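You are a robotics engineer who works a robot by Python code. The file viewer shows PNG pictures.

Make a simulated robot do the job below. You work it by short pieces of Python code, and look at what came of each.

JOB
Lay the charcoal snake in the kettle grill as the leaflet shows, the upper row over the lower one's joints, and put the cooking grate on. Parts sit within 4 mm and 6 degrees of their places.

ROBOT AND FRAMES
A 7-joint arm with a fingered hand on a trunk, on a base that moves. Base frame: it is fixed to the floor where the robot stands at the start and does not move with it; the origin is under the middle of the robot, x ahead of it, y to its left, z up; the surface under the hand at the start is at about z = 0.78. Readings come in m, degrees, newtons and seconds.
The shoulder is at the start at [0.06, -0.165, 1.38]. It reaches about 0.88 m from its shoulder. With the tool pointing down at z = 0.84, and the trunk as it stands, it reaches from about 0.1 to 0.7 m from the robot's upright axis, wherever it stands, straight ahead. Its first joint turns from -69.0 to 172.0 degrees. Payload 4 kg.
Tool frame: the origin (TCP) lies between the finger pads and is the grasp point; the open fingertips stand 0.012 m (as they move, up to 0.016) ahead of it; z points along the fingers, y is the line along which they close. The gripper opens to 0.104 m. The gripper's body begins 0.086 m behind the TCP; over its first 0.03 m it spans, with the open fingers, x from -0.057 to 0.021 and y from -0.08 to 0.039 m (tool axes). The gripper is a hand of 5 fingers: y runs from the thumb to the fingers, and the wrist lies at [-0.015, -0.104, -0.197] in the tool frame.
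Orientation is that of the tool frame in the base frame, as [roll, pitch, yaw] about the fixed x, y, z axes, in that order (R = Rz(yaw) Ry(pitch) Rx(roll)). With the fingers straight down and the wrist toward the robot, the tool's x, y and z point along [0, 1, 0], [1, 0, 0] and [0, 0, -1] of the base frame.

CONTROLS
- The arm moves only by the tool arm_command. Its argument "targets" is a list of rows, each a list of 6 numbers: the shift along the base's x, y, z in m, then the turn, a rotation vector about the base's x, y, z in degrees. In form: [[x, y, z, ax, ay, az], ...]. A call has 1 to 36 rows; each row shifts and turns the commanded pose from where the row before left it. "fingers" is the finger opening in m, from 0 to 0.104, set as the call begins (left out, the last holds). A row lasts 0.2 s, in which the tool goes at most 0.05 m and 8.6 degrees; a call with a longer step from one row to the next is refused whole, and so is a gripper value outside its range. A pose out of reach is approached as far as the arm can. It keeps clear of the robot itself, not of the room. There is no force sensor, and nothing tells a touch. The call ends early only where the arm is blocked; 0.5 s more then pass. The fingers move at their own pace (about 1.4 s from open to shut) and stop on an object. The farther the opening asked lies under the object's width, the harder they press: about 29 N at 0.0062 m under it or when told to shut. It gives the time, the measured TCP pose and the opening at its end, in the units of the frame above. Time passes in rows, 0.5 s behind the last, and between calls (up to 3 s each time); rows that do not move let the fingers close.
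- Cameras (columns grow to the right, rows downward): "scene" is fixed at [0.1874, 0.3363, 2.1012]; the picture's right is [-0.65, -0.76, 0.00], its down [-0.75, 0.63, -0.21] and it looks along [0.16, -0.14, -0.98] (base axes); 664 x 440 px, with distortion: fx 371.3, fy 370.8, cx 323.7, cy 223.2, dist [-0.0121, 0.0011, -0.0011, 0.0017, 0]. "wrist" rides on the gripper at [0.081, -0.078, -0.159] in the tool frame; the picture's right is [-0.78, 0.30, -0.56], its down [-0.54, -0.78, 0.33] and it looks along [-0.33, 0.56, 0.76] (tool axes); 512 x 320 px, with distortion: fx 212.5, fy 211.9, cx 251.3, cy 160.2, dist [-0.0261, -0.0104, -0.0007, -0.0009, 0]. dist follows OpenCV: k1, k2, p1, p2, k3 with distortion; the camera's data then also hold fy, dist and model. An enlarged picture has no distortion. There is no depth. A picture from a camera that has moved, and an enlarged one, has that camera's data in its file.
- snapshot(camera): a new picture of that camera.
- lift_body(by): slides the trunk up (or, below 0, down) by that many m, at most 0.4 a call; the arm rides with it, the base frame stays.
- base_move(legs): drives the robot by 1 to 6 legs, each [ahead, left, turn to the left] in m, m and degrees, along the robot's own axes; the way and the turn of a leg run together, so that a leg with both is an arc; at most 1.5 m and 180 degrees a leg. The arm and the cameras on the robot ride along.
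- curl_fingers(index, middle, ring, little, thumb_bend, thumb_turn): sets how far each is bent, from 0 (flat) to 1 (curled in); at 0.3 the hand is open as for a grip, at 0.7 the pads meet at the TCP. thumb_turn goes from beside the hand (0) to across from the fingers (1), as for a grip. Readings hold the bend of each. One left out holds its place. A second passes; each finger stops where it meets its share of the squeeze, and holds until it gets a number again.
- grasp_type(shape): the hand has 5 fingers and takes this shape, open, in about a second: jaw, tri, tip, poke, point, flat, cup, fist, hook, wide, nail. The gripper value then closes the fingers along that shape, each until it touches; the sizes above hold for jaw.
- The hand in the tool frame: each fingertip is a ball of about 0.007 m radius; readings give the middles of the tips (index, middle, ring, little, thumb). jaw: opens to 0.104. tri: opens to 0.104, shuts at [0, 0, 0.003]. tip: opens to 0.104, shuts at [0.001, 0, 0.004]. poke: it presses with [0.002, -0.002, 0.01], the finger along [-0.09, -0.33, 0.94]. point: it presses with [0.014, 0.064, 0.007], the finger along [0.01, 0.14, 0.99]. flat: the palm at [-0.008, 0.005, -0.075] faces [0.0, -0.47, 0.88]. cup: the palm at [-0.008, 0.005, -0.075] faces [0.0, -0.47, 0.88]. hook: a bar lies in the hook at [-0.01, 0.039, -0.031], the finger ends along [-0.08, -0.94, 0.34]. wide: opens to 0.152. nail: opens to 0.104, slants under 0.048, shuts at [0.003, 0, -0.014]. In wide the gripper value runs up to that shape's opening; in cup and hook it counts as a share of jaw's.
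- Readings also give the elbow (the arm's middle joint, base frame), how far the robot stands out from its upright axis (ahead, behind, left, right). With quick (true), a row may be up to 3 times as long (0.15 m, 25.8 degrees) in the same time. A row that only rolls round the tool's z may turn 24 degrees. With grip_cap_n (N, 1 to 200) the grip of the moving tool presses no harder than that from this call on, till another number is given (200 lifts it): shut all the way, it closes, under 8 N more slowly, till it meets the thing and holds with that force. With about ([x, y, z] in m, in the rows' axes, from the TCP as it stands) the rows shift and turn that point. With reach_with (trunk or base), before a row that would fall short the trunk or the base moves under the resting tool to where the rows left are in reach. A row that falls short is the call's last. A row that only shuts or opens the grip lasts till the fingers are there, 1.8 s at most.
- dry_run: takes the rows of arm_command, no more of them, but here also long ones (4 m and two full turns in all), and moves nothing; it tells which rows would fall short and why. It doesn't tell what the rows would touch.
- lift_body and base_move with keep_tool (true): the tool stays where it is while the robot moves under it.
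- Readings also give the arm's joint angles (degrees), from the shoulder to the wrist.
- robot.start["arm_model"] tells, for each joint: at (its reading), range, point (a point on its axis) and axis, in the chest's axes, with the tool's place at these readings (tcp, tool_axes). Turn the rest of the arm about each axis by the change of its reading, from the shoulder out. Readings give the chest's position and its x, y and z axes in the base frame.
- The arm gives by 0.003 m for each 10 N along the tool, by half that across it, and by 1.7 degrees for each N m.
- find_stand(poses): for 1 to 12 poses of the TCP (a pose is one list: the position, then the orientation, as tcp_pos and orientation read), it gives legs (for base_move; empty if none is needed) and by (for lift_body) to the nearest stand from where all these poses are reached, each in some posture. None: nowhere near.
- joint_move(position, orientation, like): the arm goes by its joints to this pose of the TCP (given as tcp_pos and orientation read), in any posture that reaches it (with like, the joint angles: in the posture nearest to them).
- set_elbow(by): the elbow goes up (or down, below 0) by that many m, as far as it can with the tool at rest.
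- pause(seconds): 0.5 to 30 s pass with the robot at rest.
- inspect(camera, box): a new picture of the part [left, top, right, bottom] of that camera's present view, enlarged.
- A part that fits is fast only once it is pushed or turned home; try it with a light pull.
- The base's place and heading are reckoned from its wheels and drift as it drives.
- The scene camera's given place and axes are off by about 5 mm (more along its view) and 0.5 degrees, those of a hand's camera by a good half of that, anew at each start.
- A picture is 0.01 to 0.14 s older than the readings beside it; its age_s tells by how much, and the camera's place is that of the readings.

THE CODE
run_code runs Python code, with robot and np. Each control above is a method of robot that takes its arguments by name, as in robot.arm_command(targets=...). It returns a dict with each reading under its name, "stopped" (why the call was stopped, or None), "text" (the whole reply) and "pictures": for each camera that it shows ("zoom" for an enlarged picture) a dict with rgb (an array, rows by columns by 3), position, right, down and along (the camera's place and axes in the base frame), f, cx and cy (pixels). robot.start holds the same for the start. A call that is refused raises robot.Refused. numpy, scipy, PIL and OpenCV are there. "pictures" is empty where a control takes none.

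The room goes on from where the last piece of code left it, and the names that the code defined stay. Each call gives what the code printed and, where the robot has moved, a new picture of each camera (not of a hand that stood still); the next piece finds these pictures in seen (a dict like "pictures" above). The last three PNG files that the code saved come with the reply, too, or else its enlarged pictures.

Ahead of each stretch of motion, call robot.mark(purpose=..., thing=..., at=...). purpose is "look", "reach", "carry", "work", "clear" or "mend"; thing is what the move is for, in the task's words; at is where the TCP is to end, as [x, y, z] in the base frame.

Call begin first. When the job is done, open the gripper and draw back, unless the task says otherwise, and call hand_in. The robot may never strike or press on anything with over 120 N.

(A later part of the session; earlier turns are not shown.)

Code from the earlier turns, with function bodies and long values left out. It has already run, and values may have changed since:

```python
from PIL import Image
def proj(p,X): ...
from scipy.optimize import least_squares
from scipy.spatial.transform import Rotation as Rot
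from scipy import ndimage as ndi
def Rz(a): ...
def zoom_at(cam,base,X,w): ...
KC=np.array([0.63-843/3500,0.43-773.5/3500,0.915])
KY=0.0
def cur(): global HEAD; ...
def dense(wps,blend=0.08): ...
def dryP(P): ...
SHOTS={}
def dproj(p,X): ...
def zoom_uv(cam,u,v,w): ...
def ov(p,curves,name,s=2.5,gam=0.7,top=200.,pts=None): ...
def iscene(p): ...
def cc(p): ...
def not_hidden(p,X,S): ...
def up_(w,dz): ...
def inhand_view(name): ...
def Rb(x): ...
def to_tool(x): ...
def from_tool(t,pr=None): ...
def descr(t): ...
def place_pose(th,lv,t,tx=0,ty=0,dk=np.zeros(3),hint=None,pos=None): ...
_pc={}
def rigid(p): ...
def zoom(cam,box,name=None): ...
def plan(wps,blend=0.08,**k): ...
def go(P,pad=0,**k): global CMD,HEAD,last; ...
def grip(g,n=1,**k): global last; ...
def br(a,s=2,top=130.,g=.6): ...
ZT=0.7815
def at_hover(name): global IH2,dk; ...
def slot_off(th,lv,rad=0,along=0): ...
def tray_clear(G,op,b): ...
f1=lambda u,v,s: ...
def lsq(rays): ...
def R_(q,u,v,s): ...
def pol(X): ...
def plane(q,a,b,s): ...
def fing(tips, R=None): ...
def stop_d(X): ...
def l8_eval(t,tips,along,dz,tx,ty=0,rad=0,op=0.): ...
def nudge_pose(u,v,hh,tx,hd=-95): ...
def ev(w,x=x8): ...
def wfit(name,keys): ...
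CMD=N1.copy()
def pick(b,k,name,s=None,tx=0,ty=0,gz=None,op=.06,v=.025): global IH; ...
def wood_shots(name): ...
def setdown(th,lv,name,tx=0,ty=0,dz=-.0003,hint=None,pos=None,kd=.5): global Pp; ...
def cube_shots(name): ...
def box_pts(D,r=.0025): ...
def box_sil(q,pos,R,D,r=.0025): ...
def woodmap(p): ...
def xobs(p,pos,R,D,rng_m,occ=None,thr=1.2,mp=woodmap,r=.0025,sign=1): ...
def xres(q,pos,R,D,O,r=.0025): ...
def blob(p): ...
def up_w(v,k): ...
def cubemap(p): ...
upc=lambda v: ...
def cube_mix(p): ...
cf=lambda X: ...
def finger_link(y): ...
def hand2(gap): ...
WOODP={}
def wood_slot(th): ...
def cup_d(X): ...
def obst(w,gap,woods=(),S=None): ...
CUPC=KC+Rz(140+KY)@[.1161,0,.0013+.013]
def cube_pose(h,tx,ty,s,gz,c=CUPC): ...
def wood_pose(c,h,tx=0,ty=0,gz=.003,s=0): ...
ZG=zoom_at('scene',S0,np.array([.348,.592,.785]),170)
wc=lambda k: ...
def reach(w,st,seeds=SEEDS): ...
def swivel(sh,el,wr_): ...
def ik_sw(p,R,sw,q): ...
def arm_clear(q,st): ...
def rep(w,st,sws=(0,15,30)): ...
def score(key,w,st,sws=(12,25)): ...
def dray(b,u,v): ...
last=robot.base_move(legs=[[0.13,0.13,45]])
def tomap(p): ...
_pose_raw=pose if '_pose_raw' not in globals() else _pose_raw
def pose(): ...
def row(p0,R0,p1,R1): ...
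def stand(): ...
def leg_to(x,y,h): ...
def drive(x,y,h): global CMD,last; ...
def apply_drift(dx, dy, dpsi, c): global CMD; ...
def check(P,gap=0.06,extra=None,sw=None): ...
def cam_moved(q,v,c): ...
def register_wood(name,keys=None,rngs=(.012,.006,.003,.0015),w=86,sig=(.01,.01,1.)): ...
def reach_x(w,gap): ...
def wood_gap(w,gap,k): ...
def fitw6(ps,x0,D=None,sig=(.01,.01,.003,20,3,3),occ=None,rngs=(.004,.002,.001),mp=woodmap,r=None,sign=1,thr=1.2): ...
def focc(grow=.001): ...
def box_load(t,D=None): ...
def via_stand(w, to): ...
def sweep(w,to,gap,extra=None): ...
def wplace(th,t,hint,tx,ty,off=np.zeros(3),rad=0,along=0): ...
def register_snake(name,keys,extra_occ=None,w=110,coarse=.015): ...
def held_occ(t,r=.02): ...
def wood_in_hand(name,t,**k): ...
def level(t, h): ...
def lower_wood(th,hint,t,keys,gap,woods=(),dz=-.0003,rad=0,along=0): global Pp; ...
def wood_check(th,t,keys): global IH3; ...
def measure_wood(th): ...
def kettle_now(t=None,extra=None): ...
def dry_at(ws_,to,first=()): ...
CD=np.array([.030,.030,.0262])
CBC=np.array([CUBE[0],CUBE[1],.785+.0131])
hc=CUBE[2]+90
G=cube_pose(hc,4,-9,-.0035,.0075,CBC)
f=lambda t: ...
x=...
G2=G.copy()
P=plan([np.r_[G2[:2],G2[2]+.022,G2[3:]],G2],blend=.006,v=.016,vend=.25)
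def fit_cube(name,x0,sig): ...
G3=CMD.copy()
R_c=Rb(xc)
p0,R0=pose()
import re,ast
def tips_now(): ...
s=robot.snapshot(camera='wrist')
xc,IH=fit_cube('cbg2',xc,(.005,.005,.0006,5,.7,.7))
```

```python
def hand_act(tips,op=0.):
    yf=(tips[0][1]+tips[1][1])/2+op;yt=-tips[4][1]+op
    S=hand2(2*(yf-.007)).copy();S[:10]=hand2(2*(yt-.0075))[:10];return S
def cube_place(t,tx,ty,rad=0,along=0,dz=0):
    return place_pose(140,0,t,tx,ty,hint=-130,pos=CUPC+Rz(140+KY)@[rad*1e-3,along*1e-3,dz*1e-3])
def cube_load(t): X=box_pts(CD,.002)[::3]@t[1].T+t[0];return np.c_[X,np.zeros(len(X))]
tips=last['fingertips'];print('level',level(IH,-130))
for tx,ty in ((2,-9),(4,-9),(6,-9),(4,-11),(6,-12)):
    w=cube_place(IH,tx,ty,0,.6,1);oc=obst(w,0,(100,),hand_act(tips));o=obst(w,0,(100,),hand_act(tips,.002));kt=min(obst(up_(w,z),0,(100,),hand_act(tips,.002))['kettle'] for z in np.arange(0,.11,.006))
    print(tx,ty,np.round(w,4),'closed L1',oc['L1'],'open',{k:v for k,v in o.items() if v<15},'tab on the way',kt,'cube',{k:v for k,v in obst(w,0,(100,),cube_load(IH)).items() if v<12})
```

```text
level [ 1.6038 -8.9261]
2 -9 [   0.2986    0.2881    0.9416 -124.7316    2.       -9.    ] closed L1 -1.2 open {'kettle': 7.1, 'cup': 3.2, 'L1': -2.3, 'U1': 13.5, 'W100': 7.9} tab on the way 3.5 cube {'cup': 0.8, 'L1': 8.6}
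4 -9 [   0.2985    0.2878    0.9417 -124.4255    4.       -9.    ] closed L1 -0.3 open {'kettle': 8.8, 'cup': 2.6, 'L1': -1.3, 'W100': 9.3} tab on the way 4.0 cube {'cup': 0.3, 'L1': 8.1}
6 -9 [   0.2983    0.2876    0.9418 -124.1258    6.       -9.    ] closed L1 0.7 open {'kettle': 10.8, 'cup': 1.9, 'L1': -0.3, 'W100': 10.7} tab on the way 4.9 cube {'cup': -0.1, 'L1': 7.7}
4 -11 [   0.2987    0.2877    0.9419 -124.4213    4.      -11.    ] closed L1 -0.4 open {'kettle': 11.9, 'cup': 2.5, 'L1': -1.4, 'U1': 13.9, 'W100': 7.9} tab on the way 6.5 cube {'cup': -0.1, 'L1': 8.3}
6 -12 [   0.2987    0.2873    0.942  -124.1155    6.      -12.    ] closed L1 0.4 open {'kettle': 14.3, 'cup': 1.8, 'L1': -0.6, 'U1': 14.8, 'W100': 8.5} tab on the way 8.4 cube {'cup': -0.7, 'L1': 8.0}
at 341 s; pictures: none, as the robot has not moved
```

```python
Pp=cube_place(IH,5,-10,.3,.6,1.5);inw=-(Rz(140)@[1,0,0]);c=CMD;f=lambda t:c[3:]*(1-t)+Pp[3:]*t
H1=up_(Pp,.016);H2=up_(Pp,.05);H2[:3]+=inw*.005;H3=Pp.copy();H3[2]=1.11;H3[:3]+=inw*.016
P=plan([np.r_[c[:2],c[2]+.06,c[3:]],np.r_[.35,-.07,1.10,f(.45)],H3,H2,H1],blend=.06,vend=.2);S=hand_act(tips)
r=dryP(np.vstack([P,[Pp]]));ck=check(P,.03,cube_load(IH));print(len(P),r,ck)
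Dn=dense(list(P[-9:]),1e-6)[::20];mins={}
for w in Dn:
    for k,v_ in obst(w,0,(100,40,-20),np.r_[S,cube_load(IH)]).items(): mins[k]=min(mins.get(k,99),v_)
print({k:v_ for k,v_ in mins.items() if v_<20})
if r=='ok' and ck[0]>.005 and min(mins.values())>4:
    robot.mark(purpose='carry',thing='lighter cube into its cup',at=list(Pp[:3]))
    go(P,pad=1,grip_cap_n=7);print(last['fingertips'])
    xc,IH2=fit_cube('hC',from_tool(IH),(.003,.003,.0004,5,2,2));dv=kettle_now(IH2)
```

```text
22 ok (0.0053, 41, 21)
{'pan': 15.3, 'kettle': 5.5, 'cup': 10.6, 'W100': 10.1, 'L1': 7.4}
t 346.4 pose [   0.2988    0.2857    0.9561 -123.9913    5.0822  -10.0486] gap 0.0293 q [  95   22 -122  108  -72   86   19] err [ 0.5 -2.1 -2.2  0.3  0.1 -0. ] 22 rows 
[[0.0085, 0.0218, 0.0039], [-0.0099, 0.0211, 0.0027], [-0.0253, -0.0038, -0.064], [-0.0363, -0.0065, -0.07], [0.0004, -0.0198, 0.0023]]
in tool mm [6.5 1.3 8.4] yaw -3.2 tilt [-6.6  0.2] 0.05 65
kettle seen off by [-1.1 -1.8 -1.5] 0.08 38
at 346 s; pictures: scene, wrist, o.png
```

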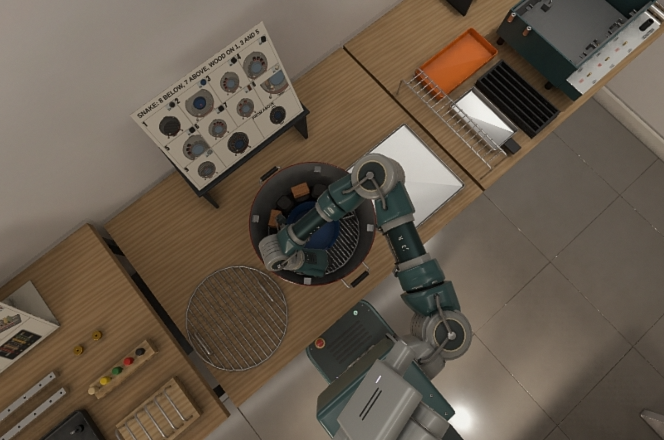

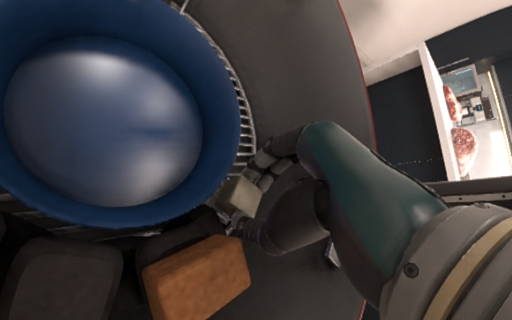

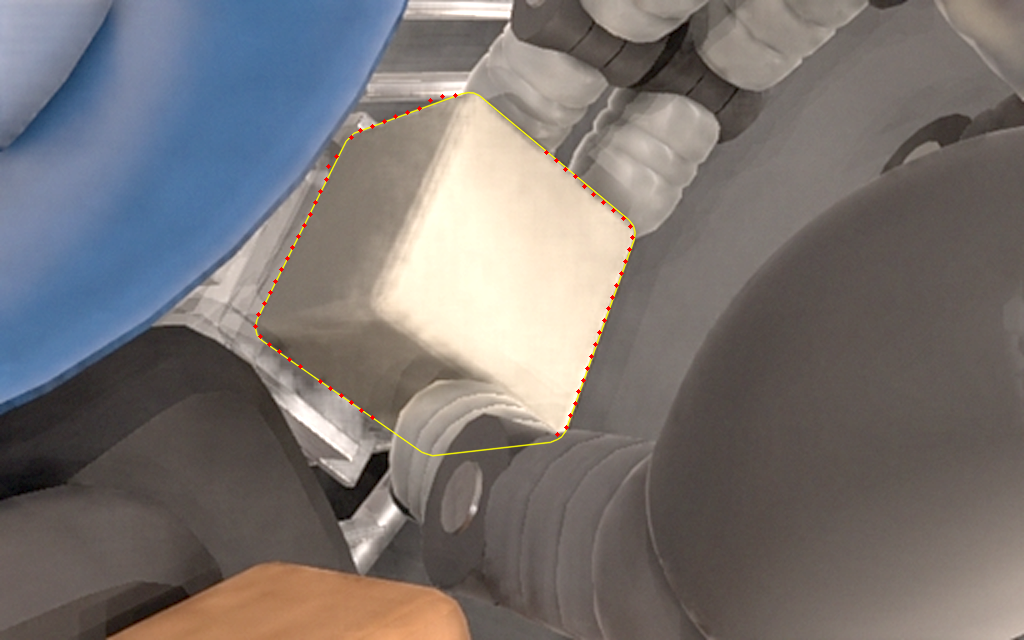

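```python
def cup_lines(off=np.zeros(3)):
    R=Rz(140+KY);c=KC+R@[.1161,0,0]+off;L=[np.array([[-19,-19,1.3],[19,-19,1.3],[19,19,1.3],[-19,19,1.3]])*1e-3]
    for a in (0,90,180,270): L.append(np.array([[17,-12,9],[19,-12,9],[19,12,9],[17,12,9]])*1e-3@Rz(a).T)
    return [l@R.T+c for l in L]
base=rigid(dict(_pc['b']));u,v_=dproj(base,KC+Rz(140)@[.105,-.012,.005])[0];zc=zoom_uv('wrist',u,v_,86);q=cc(zc)
v,c=register_snake('rC',['U2','L1'],np.r_[held_occ(IH2,.016),[[*WOODP[100][:3],.03]]],coarse=0,w=150);print('kettle',dv*1e3)
zw_=zoom_at('wrist',base,WOODP[100][:3],150);xw,m,n=fitw6([zw_],WOODP[100],sig=(.01,.01,.002,1,.5,.5),occ=focc());print('wood seen off by',np.round((xw-WOODP[100])[:4]*[1e3,1e3,1e3,1],1),m,n)
a=ov(q,cup_lines(),'o.png',1.7,.7,120.);b_=ov(q,cup_lines(dv),'o.png',1.7,.7,120.);Image.fromarray(np.hstack([a,b_])).save('o.png');Image.fromarray(br(zc['rgb'],2,120.,.7)).save('a.png')
```

```text
drift [ 0.8   1.82 -0.06  3.16] res 0.09 {'U2': (25, 41), 'L1': (40, 20)}
kettle [-1.1 -1.8 -1.5]
wood seen off by [ 0.1 -2.4 -1.2 -0.2] 0.06 71
at 346 s; pictures: r.png, o.png, a.png
```

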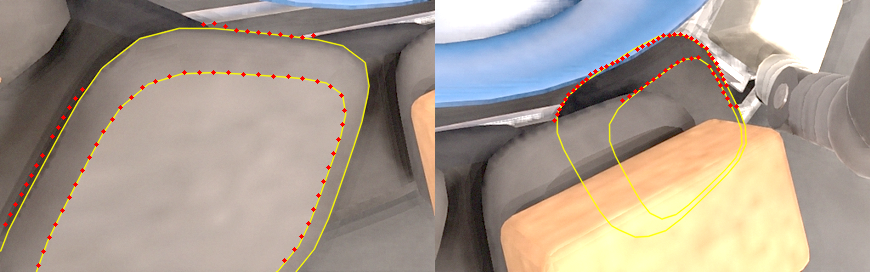

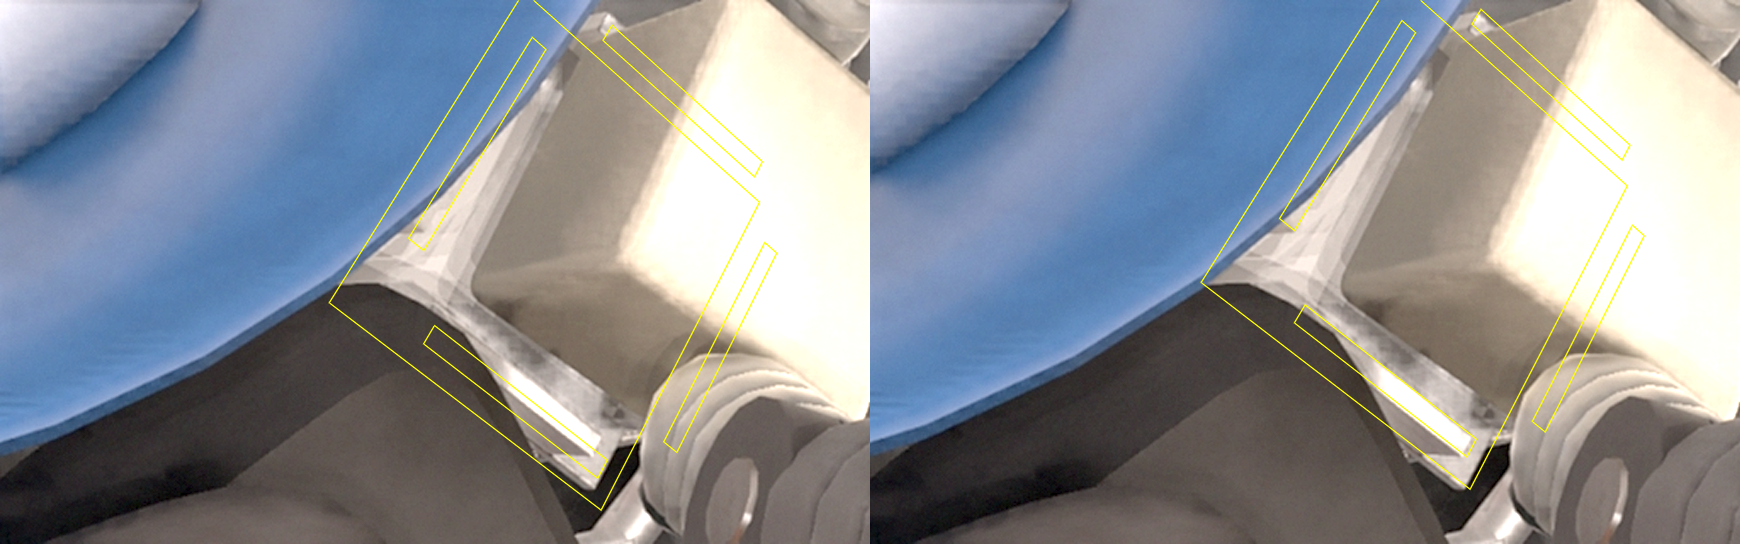

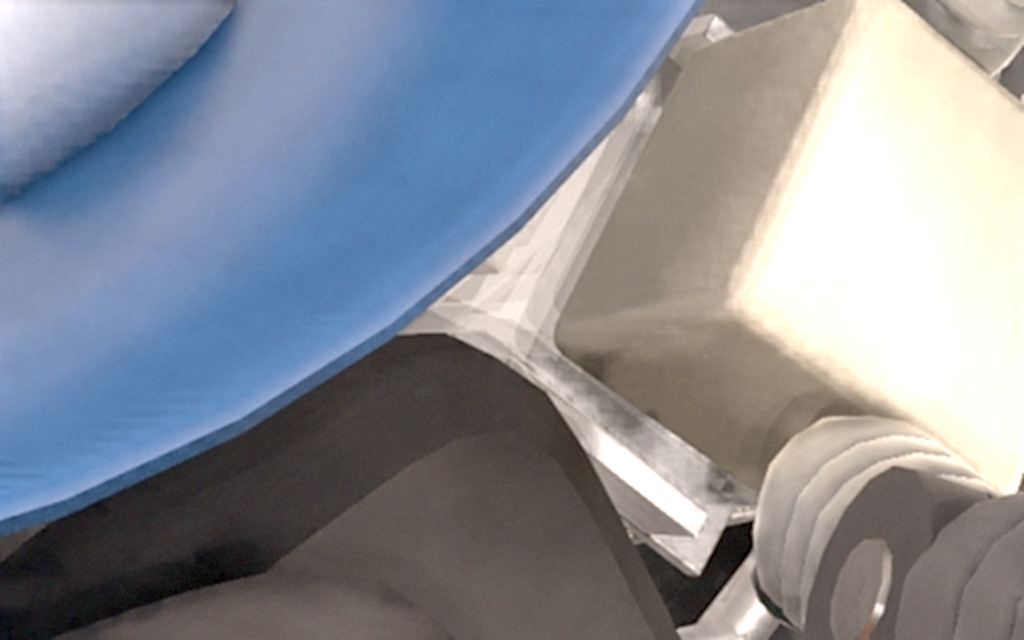

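```python
tips=last['fingertips'];Pp=cube_place(IH2,4,-9,-.2,.3,1.8)
print({k:v_ for k,v_ in obst(Pp,0,(100,),hand_act(tips)).items() if v_<12},{k:v_ for k,v_ in obst(Pp,0,(100,),cube_load(IH2)).items() if v_<9})
now=cur();Pc=Pp.copy();Pc[:3]+=dv*[1,1,.8];CMD=now.copy();print('delta',np.round((Pc-now)*[1e3,1e3,1e3,1,1,1],1))
P=np.array([now,np.r_[Pc[:2],now[2]-.002,Pc[3:]],up_(Pc,.008),up_(Pc,.004),up_(Pc,.001),Pc]);print(dryP(P))
go(P);print(last['fingertips'])
xc,IH3=fit_cube('dC',from_tool(IH2),(.003,.003,.0004,5,2,2));Image.open('o.png').save('a.png');dv2=kettle_now(IH3)
print('cube radial, along, z',np.round(Rz(140+KY).T@(xc[:3]-dv2-CUPC)*1e3,1),'yaw',round((xc[3]-140-KY+45)%90-45,1),'tilt',np.round(xc[4:],1))
base=rigid(dict(_pc['b']));u,v_=dproj(base,KC+Rz(140)@[.108,-.008,.008])[0];zc=zoom_uv('wrist',u,v_,86);ov(cc(zc),cup_lines(dv2),'o.png',2,.7,120.);
```

```text
{'kettle': 9.8, 'cup': 3.3, 'L1': 1.5, 'W100': 10.3} {'cup': 0.3, 'L1': 7.4}
delta [ -2.5  -0.7 -14.   -2.2  -1.1   1. ]
ok
t 347.6 pose [   0.2964    0.2857    0.9449 -126.3132    3.7794   -9.0009] gap 0.0293 q [  94   21 -123  106  -72   85   21] err [ 0.   0.6  2.9 -0.1 -0.2 -0. ] 5 rows 
[[0.0085, 0.0218, 0.0039], [-0.0099, 0.0211, 0.0027], [-0.0253, -0.0038, -0.064], [-0.0363, -0.0065, -0.07], [0.0004, -0.0198, 0.0023]]
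in tool mm [6.4 1.6 8.7] yaw -3.9 tilt [-6.4  1.3] 0.04 64
kettle seen off by [-0.2 -1.8  0.1] 0.04 28
cube radial, along, z [1.  1.4 3. ] yaw -0.9 tilt [ 5.6 -1. ]
at 348 s; pictures: scene, wrist, a.png, o.png
```

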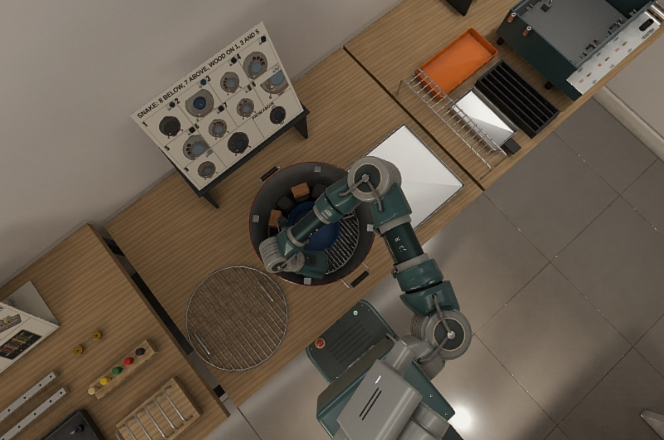

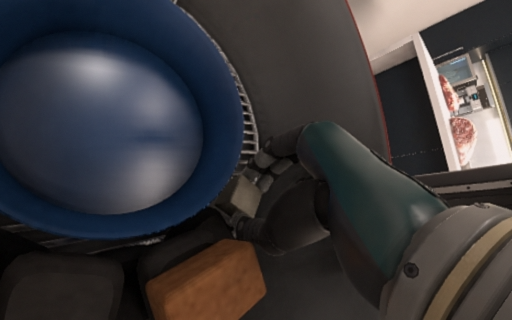

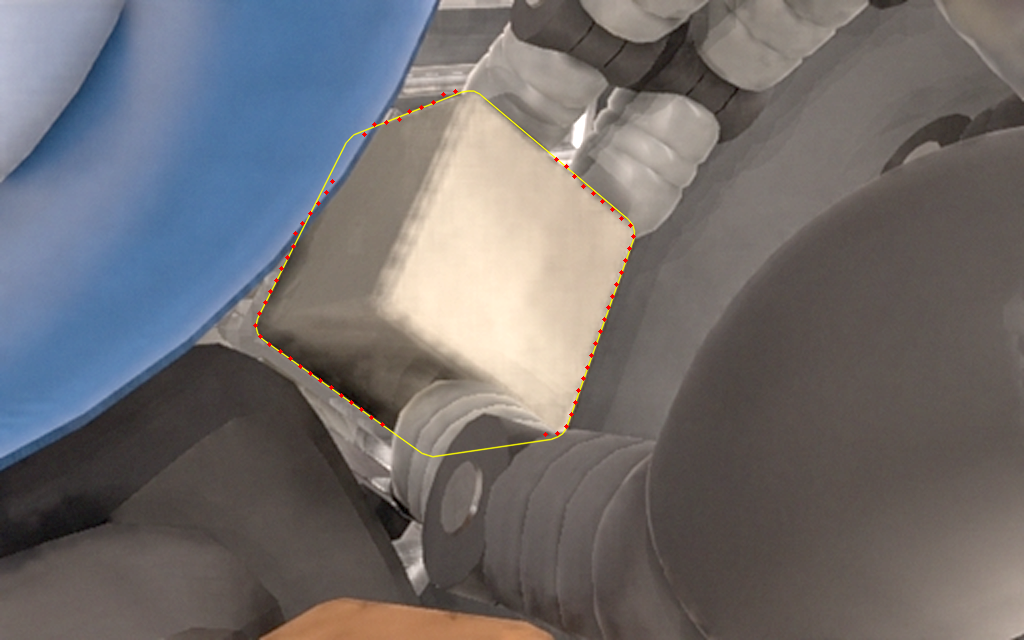

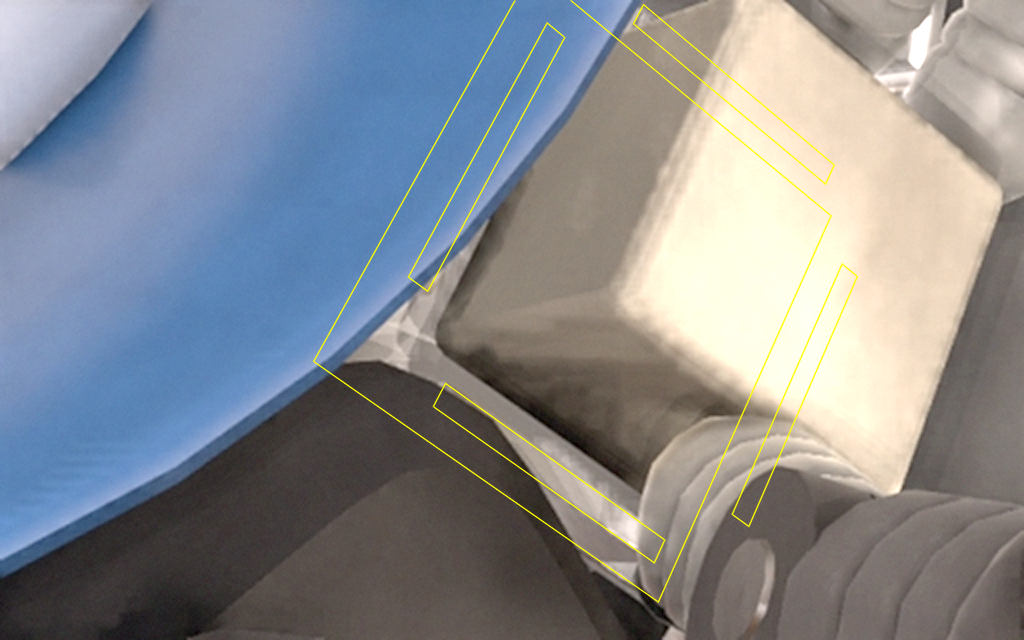

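```python
zw_=zoom_at('wrist',base,WOODP[100][:3],150);xw,m,n=fitw6([zw_],WOODP[100],sig=(.01,.01,.003,1,.5,.5),occ=focc());print('wood seen off by',np.round((xw-WOODP[100])[:4]*[1e3,1e3,1e3,1],1),m,n)
v,c=register_snake('rC2',['U2','L1'],np.r_[held_occ(IH2,.016),[[*WOODP[100][:3],.03]]],coarse=0,w=150)
print('cube by readings',np.round(Rz(140+KY).T@(xc[:3]-CUPC)*1e3,1),np.round(Rz(140+KY).T@(xc[:3]+[v[0],v[1],v[3]-1.2e-3]-CUPC)*1e3,1))
```

```text
wood seen off by [ 0.7 -2.3  0.5 -0.1] 0.04 59
drift [-0.01  1.74 -0.09  0.98] res 0.05 {'U2': (17, 29), 'L1': (32, 19)}
cube by readings [-0.   2.9  3.1] [1.1 1.5 2.9]
at 348 s; pictures: o.png, r.png
```

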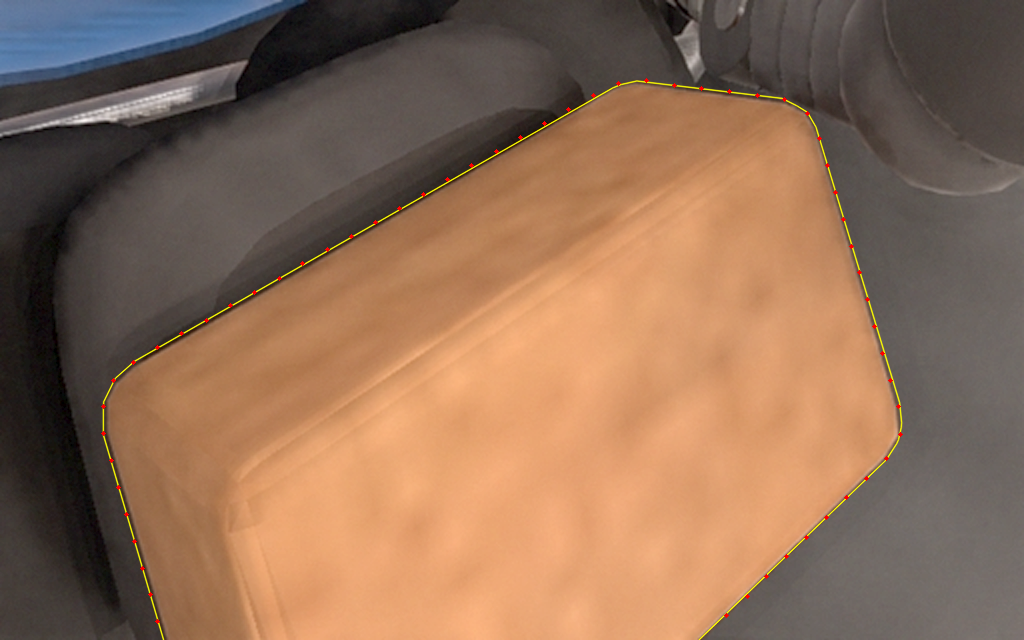

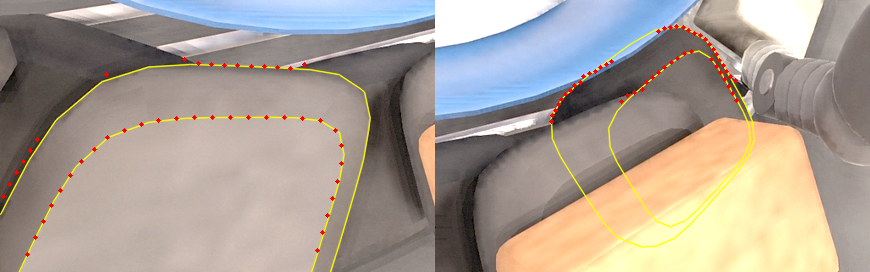

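```python
robot.mark(purpose='clear',thing='lighter cube in its cup',at=list(CMD[:3]+[0,0,.15]));grip(.0335)
xc2,t=fit_cube('rCb',np.r_[CUPC+dv2+Rz(140)@[.001,.0005,0],xc[3],0,0],(.003,.003,.002,5,3,3))
print('cube radial, along, z',np.round(Rz(140+KY).T@(xc2[:3]-dv2-CUPC)*1e3,1),'yaw',round((xc2[3]-140-KY+45)%90-45,1),'tilt',np.round(xc2[4:],1))
```

```text
t 348.4 gap 0.0311 err [ 0.3  0.2  2.4 -0.2 -0.2  0. ] tips [0.0092, 0.0238, 0.004] [-0.0081, 0.0233, 0.0051] [0.0004, -0.0213, 0.0033] 
in tool mm [ 5.8  2.5 12.5] yaw -3.6 tilt [-8.5 -0.2] 0.05 59
cube radial, along, z [ 1.8  2.2 -0.6] yaw -0.7 tilt [ 3.  -1.7]
at 348 s; pictures: scene, wrist, o.png
```

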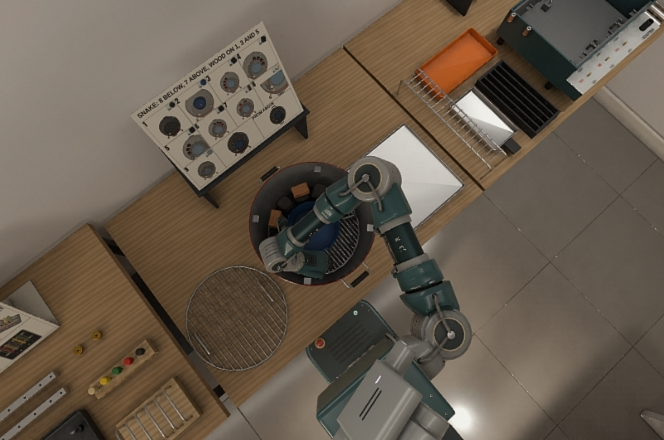

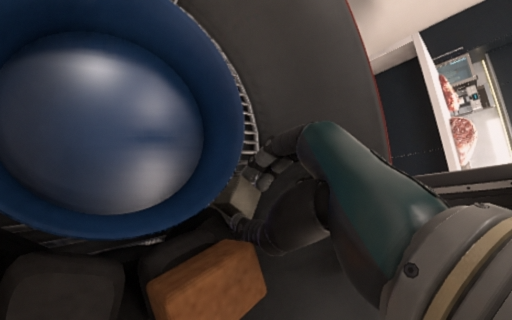

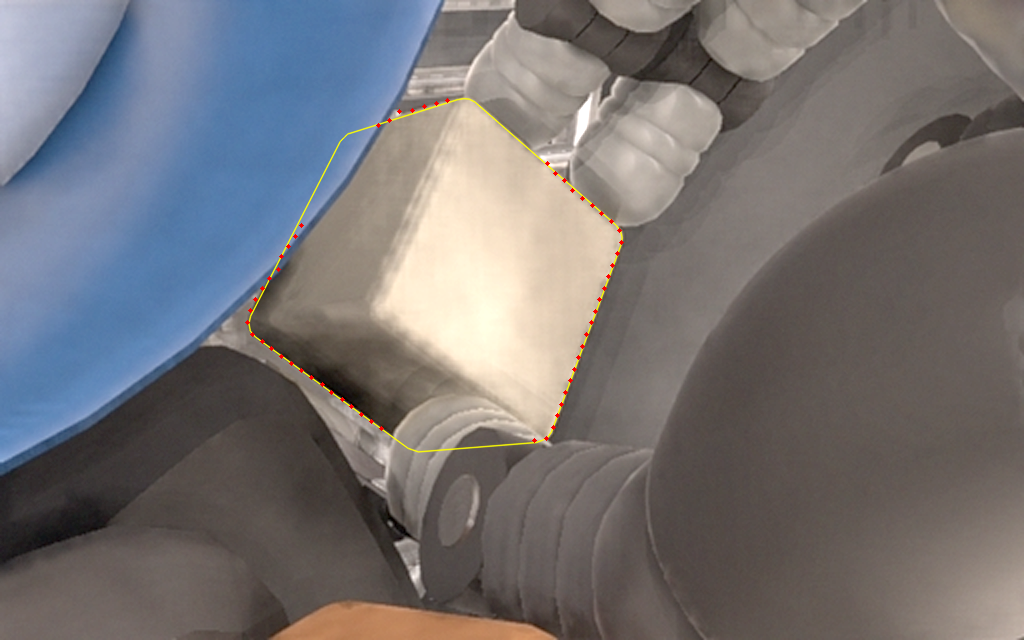

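```python
def metal(p):
    if '_mm' not in p:
        a=ndi.gaussian_filter(p['rgb'].astype(float),(.6,.6,0))+2;p['_mm']=np.log(a[...,2]/a[...,0])*100
    return p['_mm']
GP=dict(x=.348,y=.592,z=ZT+.0025,yaw=0.,R=.1725,pitch=.022,zb=.001,ax=0.,ay=0.)
def gR(g): return Rot.from_rotvec([g['ax'],g['ay'],0],degrees=True).as_matrix()@Rz(g['yaw'])
def gsegs(g):
    S=[];V=np.array([[g['R']*np.cos(a),g['R']*np.sin(a),0] for a in np.radians(np.arange(0,361,15))])
    for a,b in zip(V[:-1],V[1:]): S.append(('ring',a,b))
    for i in range(-7,8):
        y=i*g['pitch'];L=np.sqrt(g['R']**2-y*y)-.012
        if abs(i)==6: S+=[('bar',np.array([-L,y,g['zb']]),np.array([-.06,y,g['zb']])),('bar',np.array([.06,y,g['zb']]),np.array([L,y,g['zb']]))]
        elif abs(i)<7: S.append(('bar',np.array([-L,y,g['zb']]),np.array([L,y,g['zb']])))
    R=gR(g);c=np.array([g['x'],g['y'],g['z']]);return [(k,R@a+c,R@b+c) for k,a,b in S]
def gobs(p,g,rng_m,occ=None,thr=12,mp=metal,step=.03):
    q=cc(p);M=mp(p);O=[]
    for j,(k,a,b) in enumerate(gsegs(g)):
        n=2 if k=='ring' else max(2,int(np.linalg.norm(b-a)/step));ts=(np.arange(n)+.5)/n;X=a+(b-a)*ts[:,None];dep=(X-q['position'])@q['along']
        ok=dep>.03
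        if occ is not None: ok&=not_hidden(q,X,occ)
        for x,dp in zip(X[ok],dep[ok]):
            u=proj(q,np.array([x,x+(b-a)*.02]));T=u[1]-u[0];T/=np.linalg.norm(T);N=np.array([T[1],-T[0]]);sc=q['f']/dp;w=(.005 if k=='ring' else .0032)*sc;r=rng_m*sc+w*1.2+2
            if not(r<u[0,0]<M.shape[1]-r and r<u[0,1]<M.shape[0]-r): continue
            s=np.arange(-r,r,.25);pr=np.mean([ndi.map_coordinates(M,(u[0]+N*s[:,None]+T*t_).T[::-1],order=1,mode='nearest') for t_ in (-3,-1.5,0,1.5,3)],0)
            sm=ndi.gaussian_filter1d(pr,max(1,w));i=sm.argmax();lo=max(sm[:i+1].min(),sm[i:].min())
            if sm[i]-lo<thr or abs(s[i])>rng_m*sc+1: continue
            h=(pr[max(0,i-2):i+3].mean()+lo)/2;l=i;rr=i
            while l>0 and pr[l]>h: l-=1
            while rr<len(s)-1 and pr[rr]>h: rr+=1
            if (s[rr]-s[l])>w*2+3: continue
            O.append((j,u[0]+N*(s[l]+s[rr])/2,sc,(s[rr]-s[l])/sc))
    return O
def gres(q,g,O,S=None):
    S=S or gsegs(g)
    if not O: return np.zeros(0)
    A=proj(q,np.array([S[o[0]][1]*.55+S[o[0]][2]*.45 if S[o[0]][0]=='bar' else S[o[0]][1] for o in O]));B=proj(q,np.array([S[o[0]][1]*.45+S[o[0]][2]*.55 if S[o[0]][0]=='bar' else S[o[0]][2] for o in O]))
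    T=B-A;T/=np.linalg.norm(T,axis=1)[:,None];U=np.array([o[1] for o in O])-A;return (U[:,0]*T[:,1]-U[:,1]*T[:,0])/np.array([o[2] for o in O])*1e3
def gfit(views,g0,keys,rngs=(.006,.003,.0015),occ=None,sig=None,**kw):
    g=dict(g0);qs=[cc(p) for p in views];v0=np.array([g[k] for k in keys]);sc=np.array([1. if k in('yaw','ax','ay') else 1e-3 for k in keys])
    for rng in rngs:
        OO=[gobs(p,g,rng,None if iscene(p) else occ,**kw) for p in views]
        def res(v):
            h=dict(g,**dict(zip(keys,v)));S=gsegs(h);return np.r_[np.concatenate([gres(q,h,O,S) for q,O in zip(qs,OO)]),(v-v0)/(sig if sig is not None else sc*30)]
        s=least_squares(res,[g[k] for k in keys],loss='cauchy',f_scale=rng*200,x_scale=sc);g.update(zip(keys,s.x))
    return g,round(float(np.median(np.abs(s.fun))),2),OO
def gov(p,g,O,name,s=1.6):
    q=cc(p);return ov(q,[np.array([a,b]) for k,a,b in gsegs(g) if min((a-q['position'])@q['along'],(b-q['position'])@q['along'])>.02],name,s,.8,190.,np.array([o[1] for o in O]).reshape(-1,2))
g,m,OO=gfit([ZG],GP,['x','y','yaw','R','pitch'],rngs=(.008,.005,.003,.0015));print({k:round(float(v),4) for k,v in g.items()},m,len(OO[0]));gov(ZG,g,OO[0],'a.png')
GV=[ZG]+SHOTS['hU1']['tiles'][:3]+SHOTS['hU2']['tiles'][1:3]
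g,m,OO=gfit(GV,g,['x','y','z','yaw','R','pitch','zb'],rngs=(.004,.002,.0015));print({k:round(float(v),4) for k,v in g.items()},m,[len(O) for O in OO]);gov(GV[2],g,OO[2],'o.png',2)
S=gsegs(g)
for kind in ('ring','bar'): print(kind,[round(np.median([o[3] for o in O if S[o[0]][0]==kind] or [0])*1e3,2) for O in OO])
GP=g
```

```text
{'x': 0.3506, 'y': 0.591, 'z': 0.784, 'yaw': 0.0929, 'R': 0.1733, 'pitch': 0.022, 'zb': 0.001, 'ax': 0.0, 'ay': 0.0} 0.05 157
{'x': 0.3502, 'y': 0.5904, 'z': 0.7868, 'yaw': 0.0933, 'R': 0.1729, 'pitch': 0.022, 'zb': 0.0011, 'ax': 0.0, 'ay': 0.0} 0.08 [157, 44, 41, 9, 16, 21]
ring [np.float64(5.5), np.float64(4.99), np.float64(6.31), np.float64(5.31), np.float64(6.12), np.float64(6.12)]
bar [np.float64(4.1), np.float64(5.04), np.float64(4.46), np.float64(3.95), np.float64(5.2), np.float64(4.58)]
at 348 s; pictures: a.png, o.png
```

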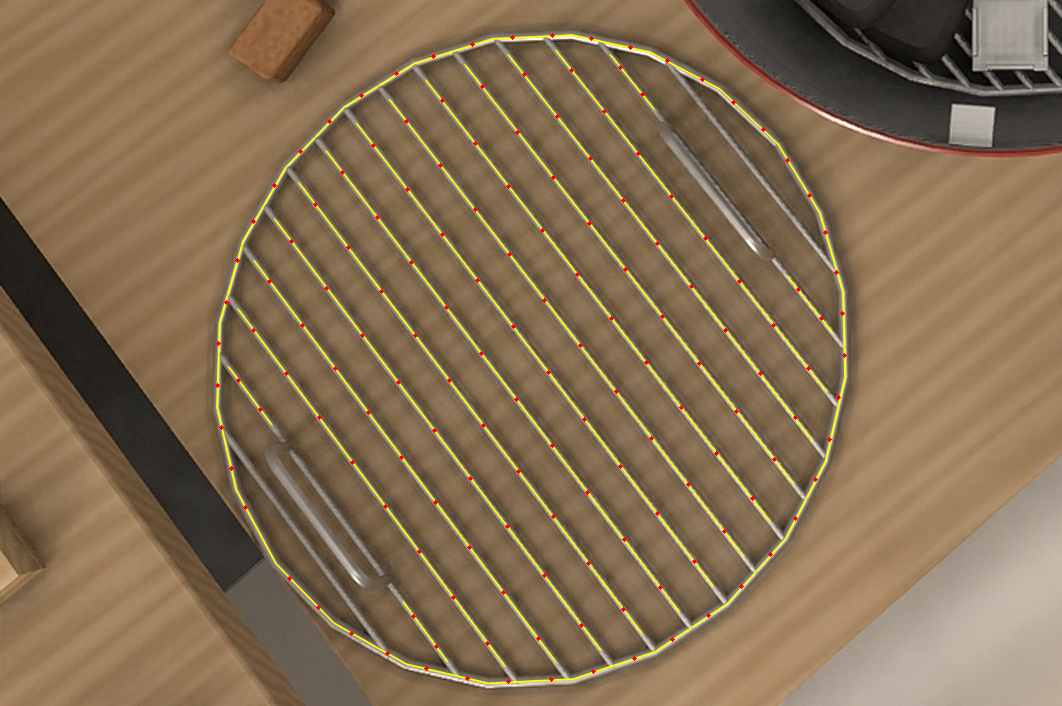

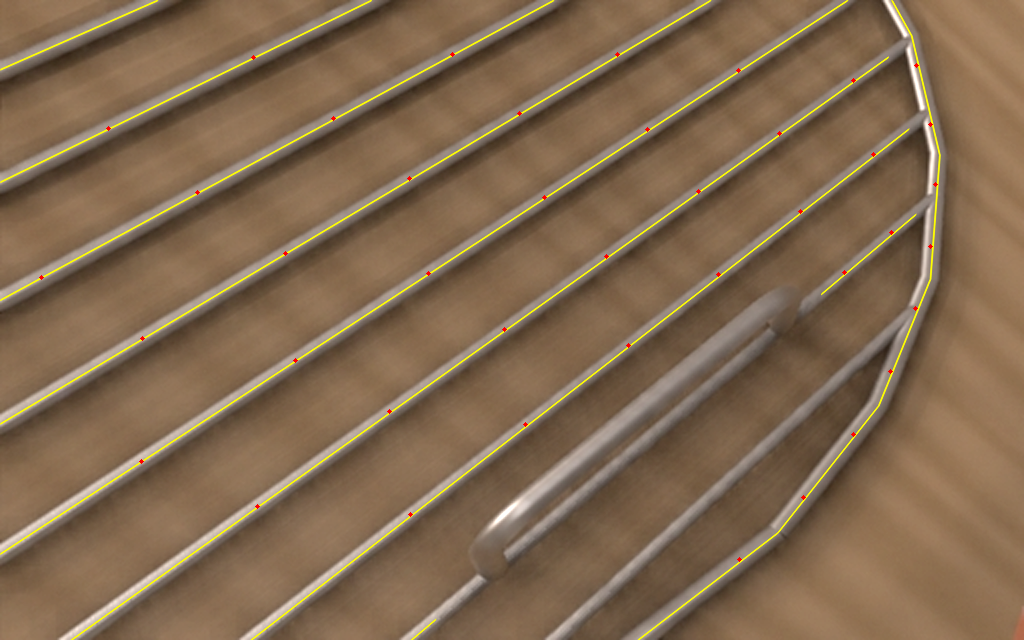

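```python
print(CMD, stand())
print(last['text'])
```

```text
[   0.2963    0.2852    0.9426 -126.199     3.9559   -9.0002] [np.float64(-0.061294531450598724), np.float64(0.3615519253892596), np.float64(-0.6622152403050564), 1.3045]
clock: 348.4
tcp_pos: [0.2952, 0.2817, 0.9454]
orientation: [-176.3, 9.0, -36.7]
finger_gap: 0.0311
shape: tri
bend: [0.57, 0.58, 1.0, 1.0, 0.58, 1.0]
fingertips: [[0.0092, 0.0238, 0.004], [-0.0081, 0.0233, 0.0051], [-0.0253, -0.0038, -0.064], [-0.0363, -0.0065, -0.07], [0.0004, -0.0213, 0.0033]]
joint angles: [93.8, 21.2, -122.7, 106.3, -72.5, 85.4, 21.2]
elbow: [0.3156, 0.0768, 1.3145]
joints allow a turn about the tool's z of: [160.0, -130.0]
trunk travel left (down, up): [-0.801, 0.109]
robot x, y, heading: [-0.0627, 0.3592, -0.9]
stands out: [0.479, 0.24, 0.24, 0.347]
chest position: [-0.0604, 0.3519, 1.3045]
chest axes: [[0.9998, -0.0178, -0.0027], [0.0178, 0.9998, 0.0016], [0.0027, -0.0017, 1.0]]
at 348 s; pictures: none, as the robot has not moved
```

```python
from PIL import Image
a=robot.snapshot(camera='scene')['pictures']['scene'];b=robot.snapshot(camera='wrist')['pictures']['wrist']
Image.fromarray(a['rgb']).resize((1328,880),Image.LANCZOS).save('s.png');Image.fromarray(b['rgb']).resize((1024,640),Image.LANCZOS).save('w.png')
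```

```text
at 348 s; pictures: s.png, w.png
```

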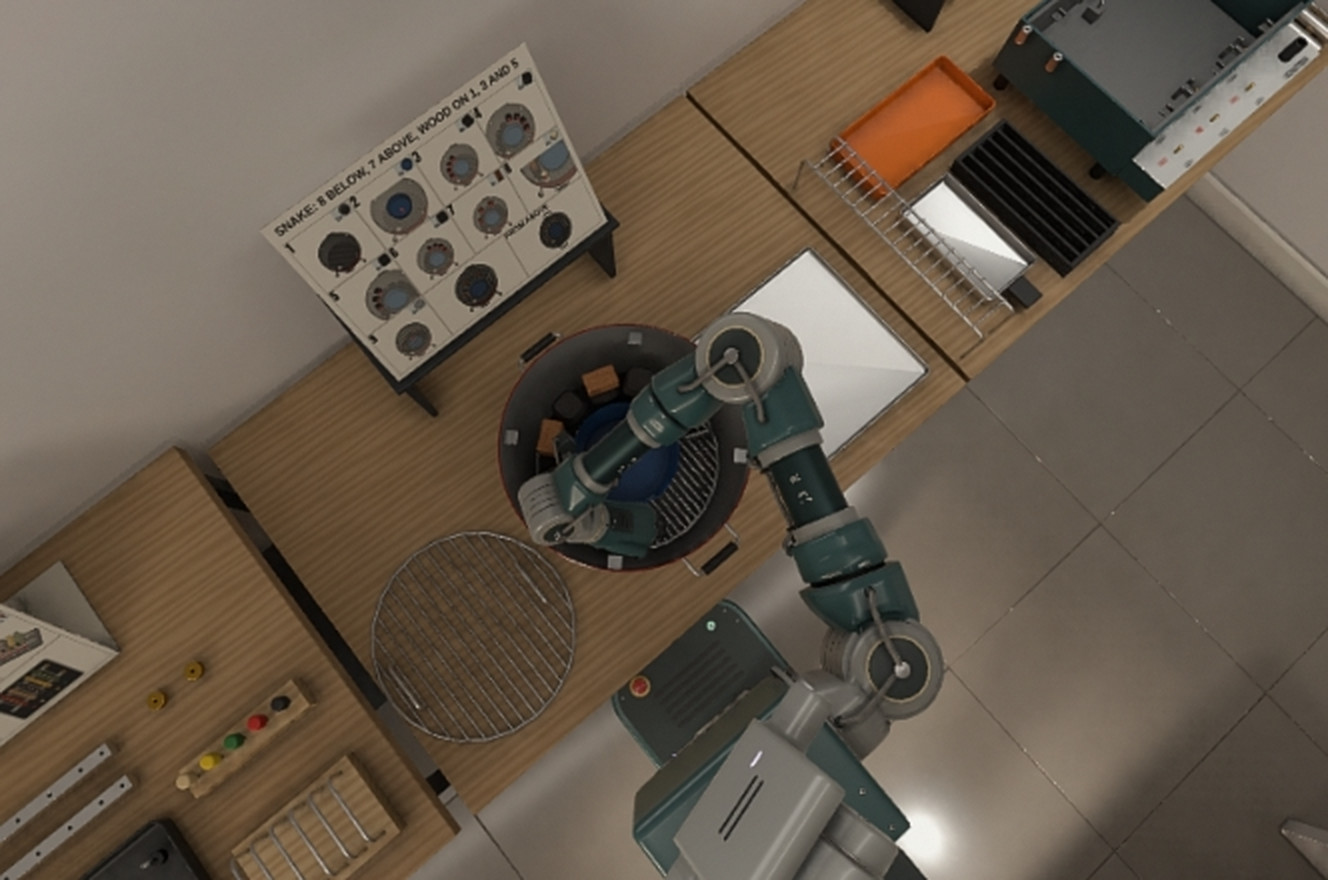

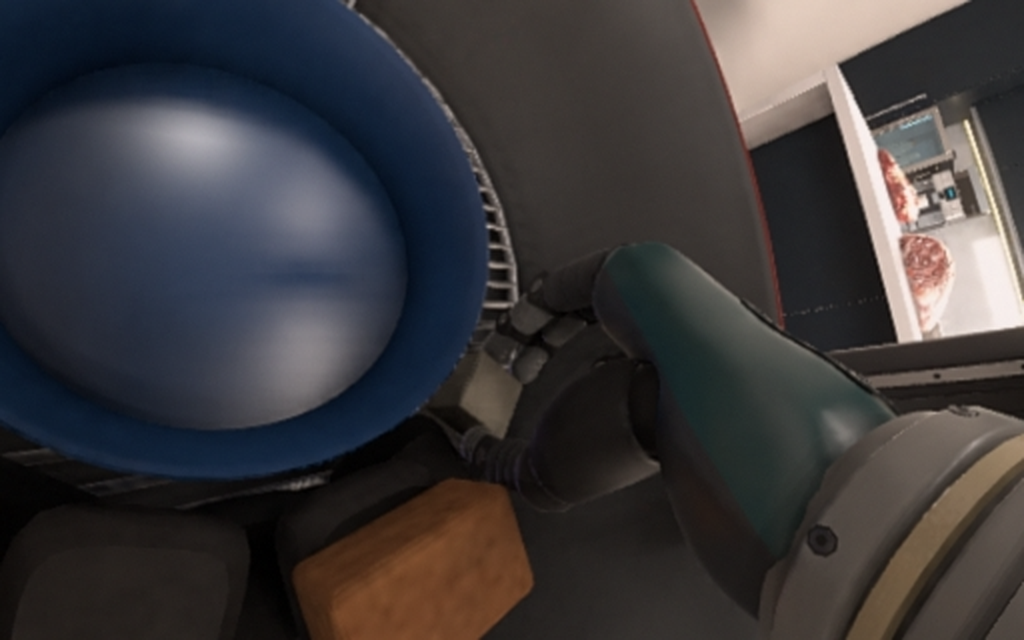

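```python
w0=CMD.copy();S=hand_act(last['fingertips'])
inw=np.r_[(KC-w0[:3])[:2],0];inw/=np.linalg.norm(inw)
print(inw)
for dz,din in [(0,0),(.008,0),(.016,0),(.03,.002),(.05,.005),(.07,.007),(.09,.009),(.11,.011),(.14,.014),(.168,.016)]:
    w=w0.copy();w[:3]+=inw*din+[0,0,dz];print(dz,din,obst(w,0,(100,40,-20),S))
```

```text
[ 0.7814 -0.624   0.    ]
0 0 {'pan': 21.2, 'kettle': 10.1, 'cup': 4.2, 'L1': 1.6, 'L2': 52.7, 'U1': 17.3, 'W100': 11.4, 'W40': 77.1, 'W-20': 118.3}
0.008 0 {'pan': 22.6, 'kettle': 7.2, 'cup': 11.4, 'L1': 5.1, 'L2': 56.2, 'U1': 19.4, 'W100': 11.4, 'W40': 84.9, 'W-20': 123.9}
0.016 0 {'pan': 23.6, 'kettle': 4.8, 'cup': 19.0, 'L1': 10.1, 'L2': 59.8, 'U1': 21.5, 'W100': 11.5, 'W40': 92.7, 'W-20': 129.7}
0.03 0.002 {'pan': 22.3, 'kettle': 9.5, 'cup': 32.8, 'L1': 19.8, 'L2': 65.0, 'U1': 26.5, 'W100': 13.7, 'W40': 106.3, 'W-20': 139.1}
0.05 0.005 {'pan': 24.6, 'kettle': 21.5, 'cup': 52.6, 'L1': 37.6, 'L2': 73.5, 'U1': 34.3, 'W100': 17.4, 'W40': 117.6, 'W-20': 153.5}
0.07 0.007 {'pan': 37.5, 'kettle': 29.5, 'cup': 72.5, 'L1': 56.9, 'L2': 85.8, 'U1': 45.1, 'W100': 25.6, 'W40': 121.7, 'W-20': 169.5}
0.09 0.009 {'pan': 54.3, 'kettle': 40.1, 'cup': 92.5, 'L1': 76.4, 'L2': 99.6, 'U1': 58.8, 'W100': 34.3, 'W40': 126.4, 'W-20': 186.2}
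0.11 0.011 {'pan': 72.7, 'kettle': 47.6, 'cup': 112.5, 'L1': 96.2, 'L2': 115.1, 'U1': 75.1, 'W100': 47.9, 'W40': 133.2, 'W-20': 198.5}
0.14 0.014 {'pan': 101.4, 'kettle': 65.7, 'cup': 142.5, 'L1': 126.0, 'L2': 140.5, 'U1': 102.0, 'U2': 129.7, 'W100': 73.6, 'W40': 144.4, 'W-20': 204.8}
0.168 0.016 {'pan': 128.8, 'kettle': 83.6, 'cup': 170.6, 'L1': 153.9, 'L2': 165.8, 'U1': 128.4, 'U2': 151.0, 'W100': 99.8, 'W40': 158.8, 'W-20': 214.5}
at 348 s; pictures: none, as the robot has not moved
```

```python
z1=zoom('scene',[185,105,305,195]);Image.fromarray(z1['rgb']).save('a.png')
z2=zoom('scene',[170,255,350,375]);Image.fromarray(z2['rgb']).save('b.png');print(z1['rgb'].shape)
```

```text
(441, 664, 3)
at 348 s; pictures: a.png, b.png
```

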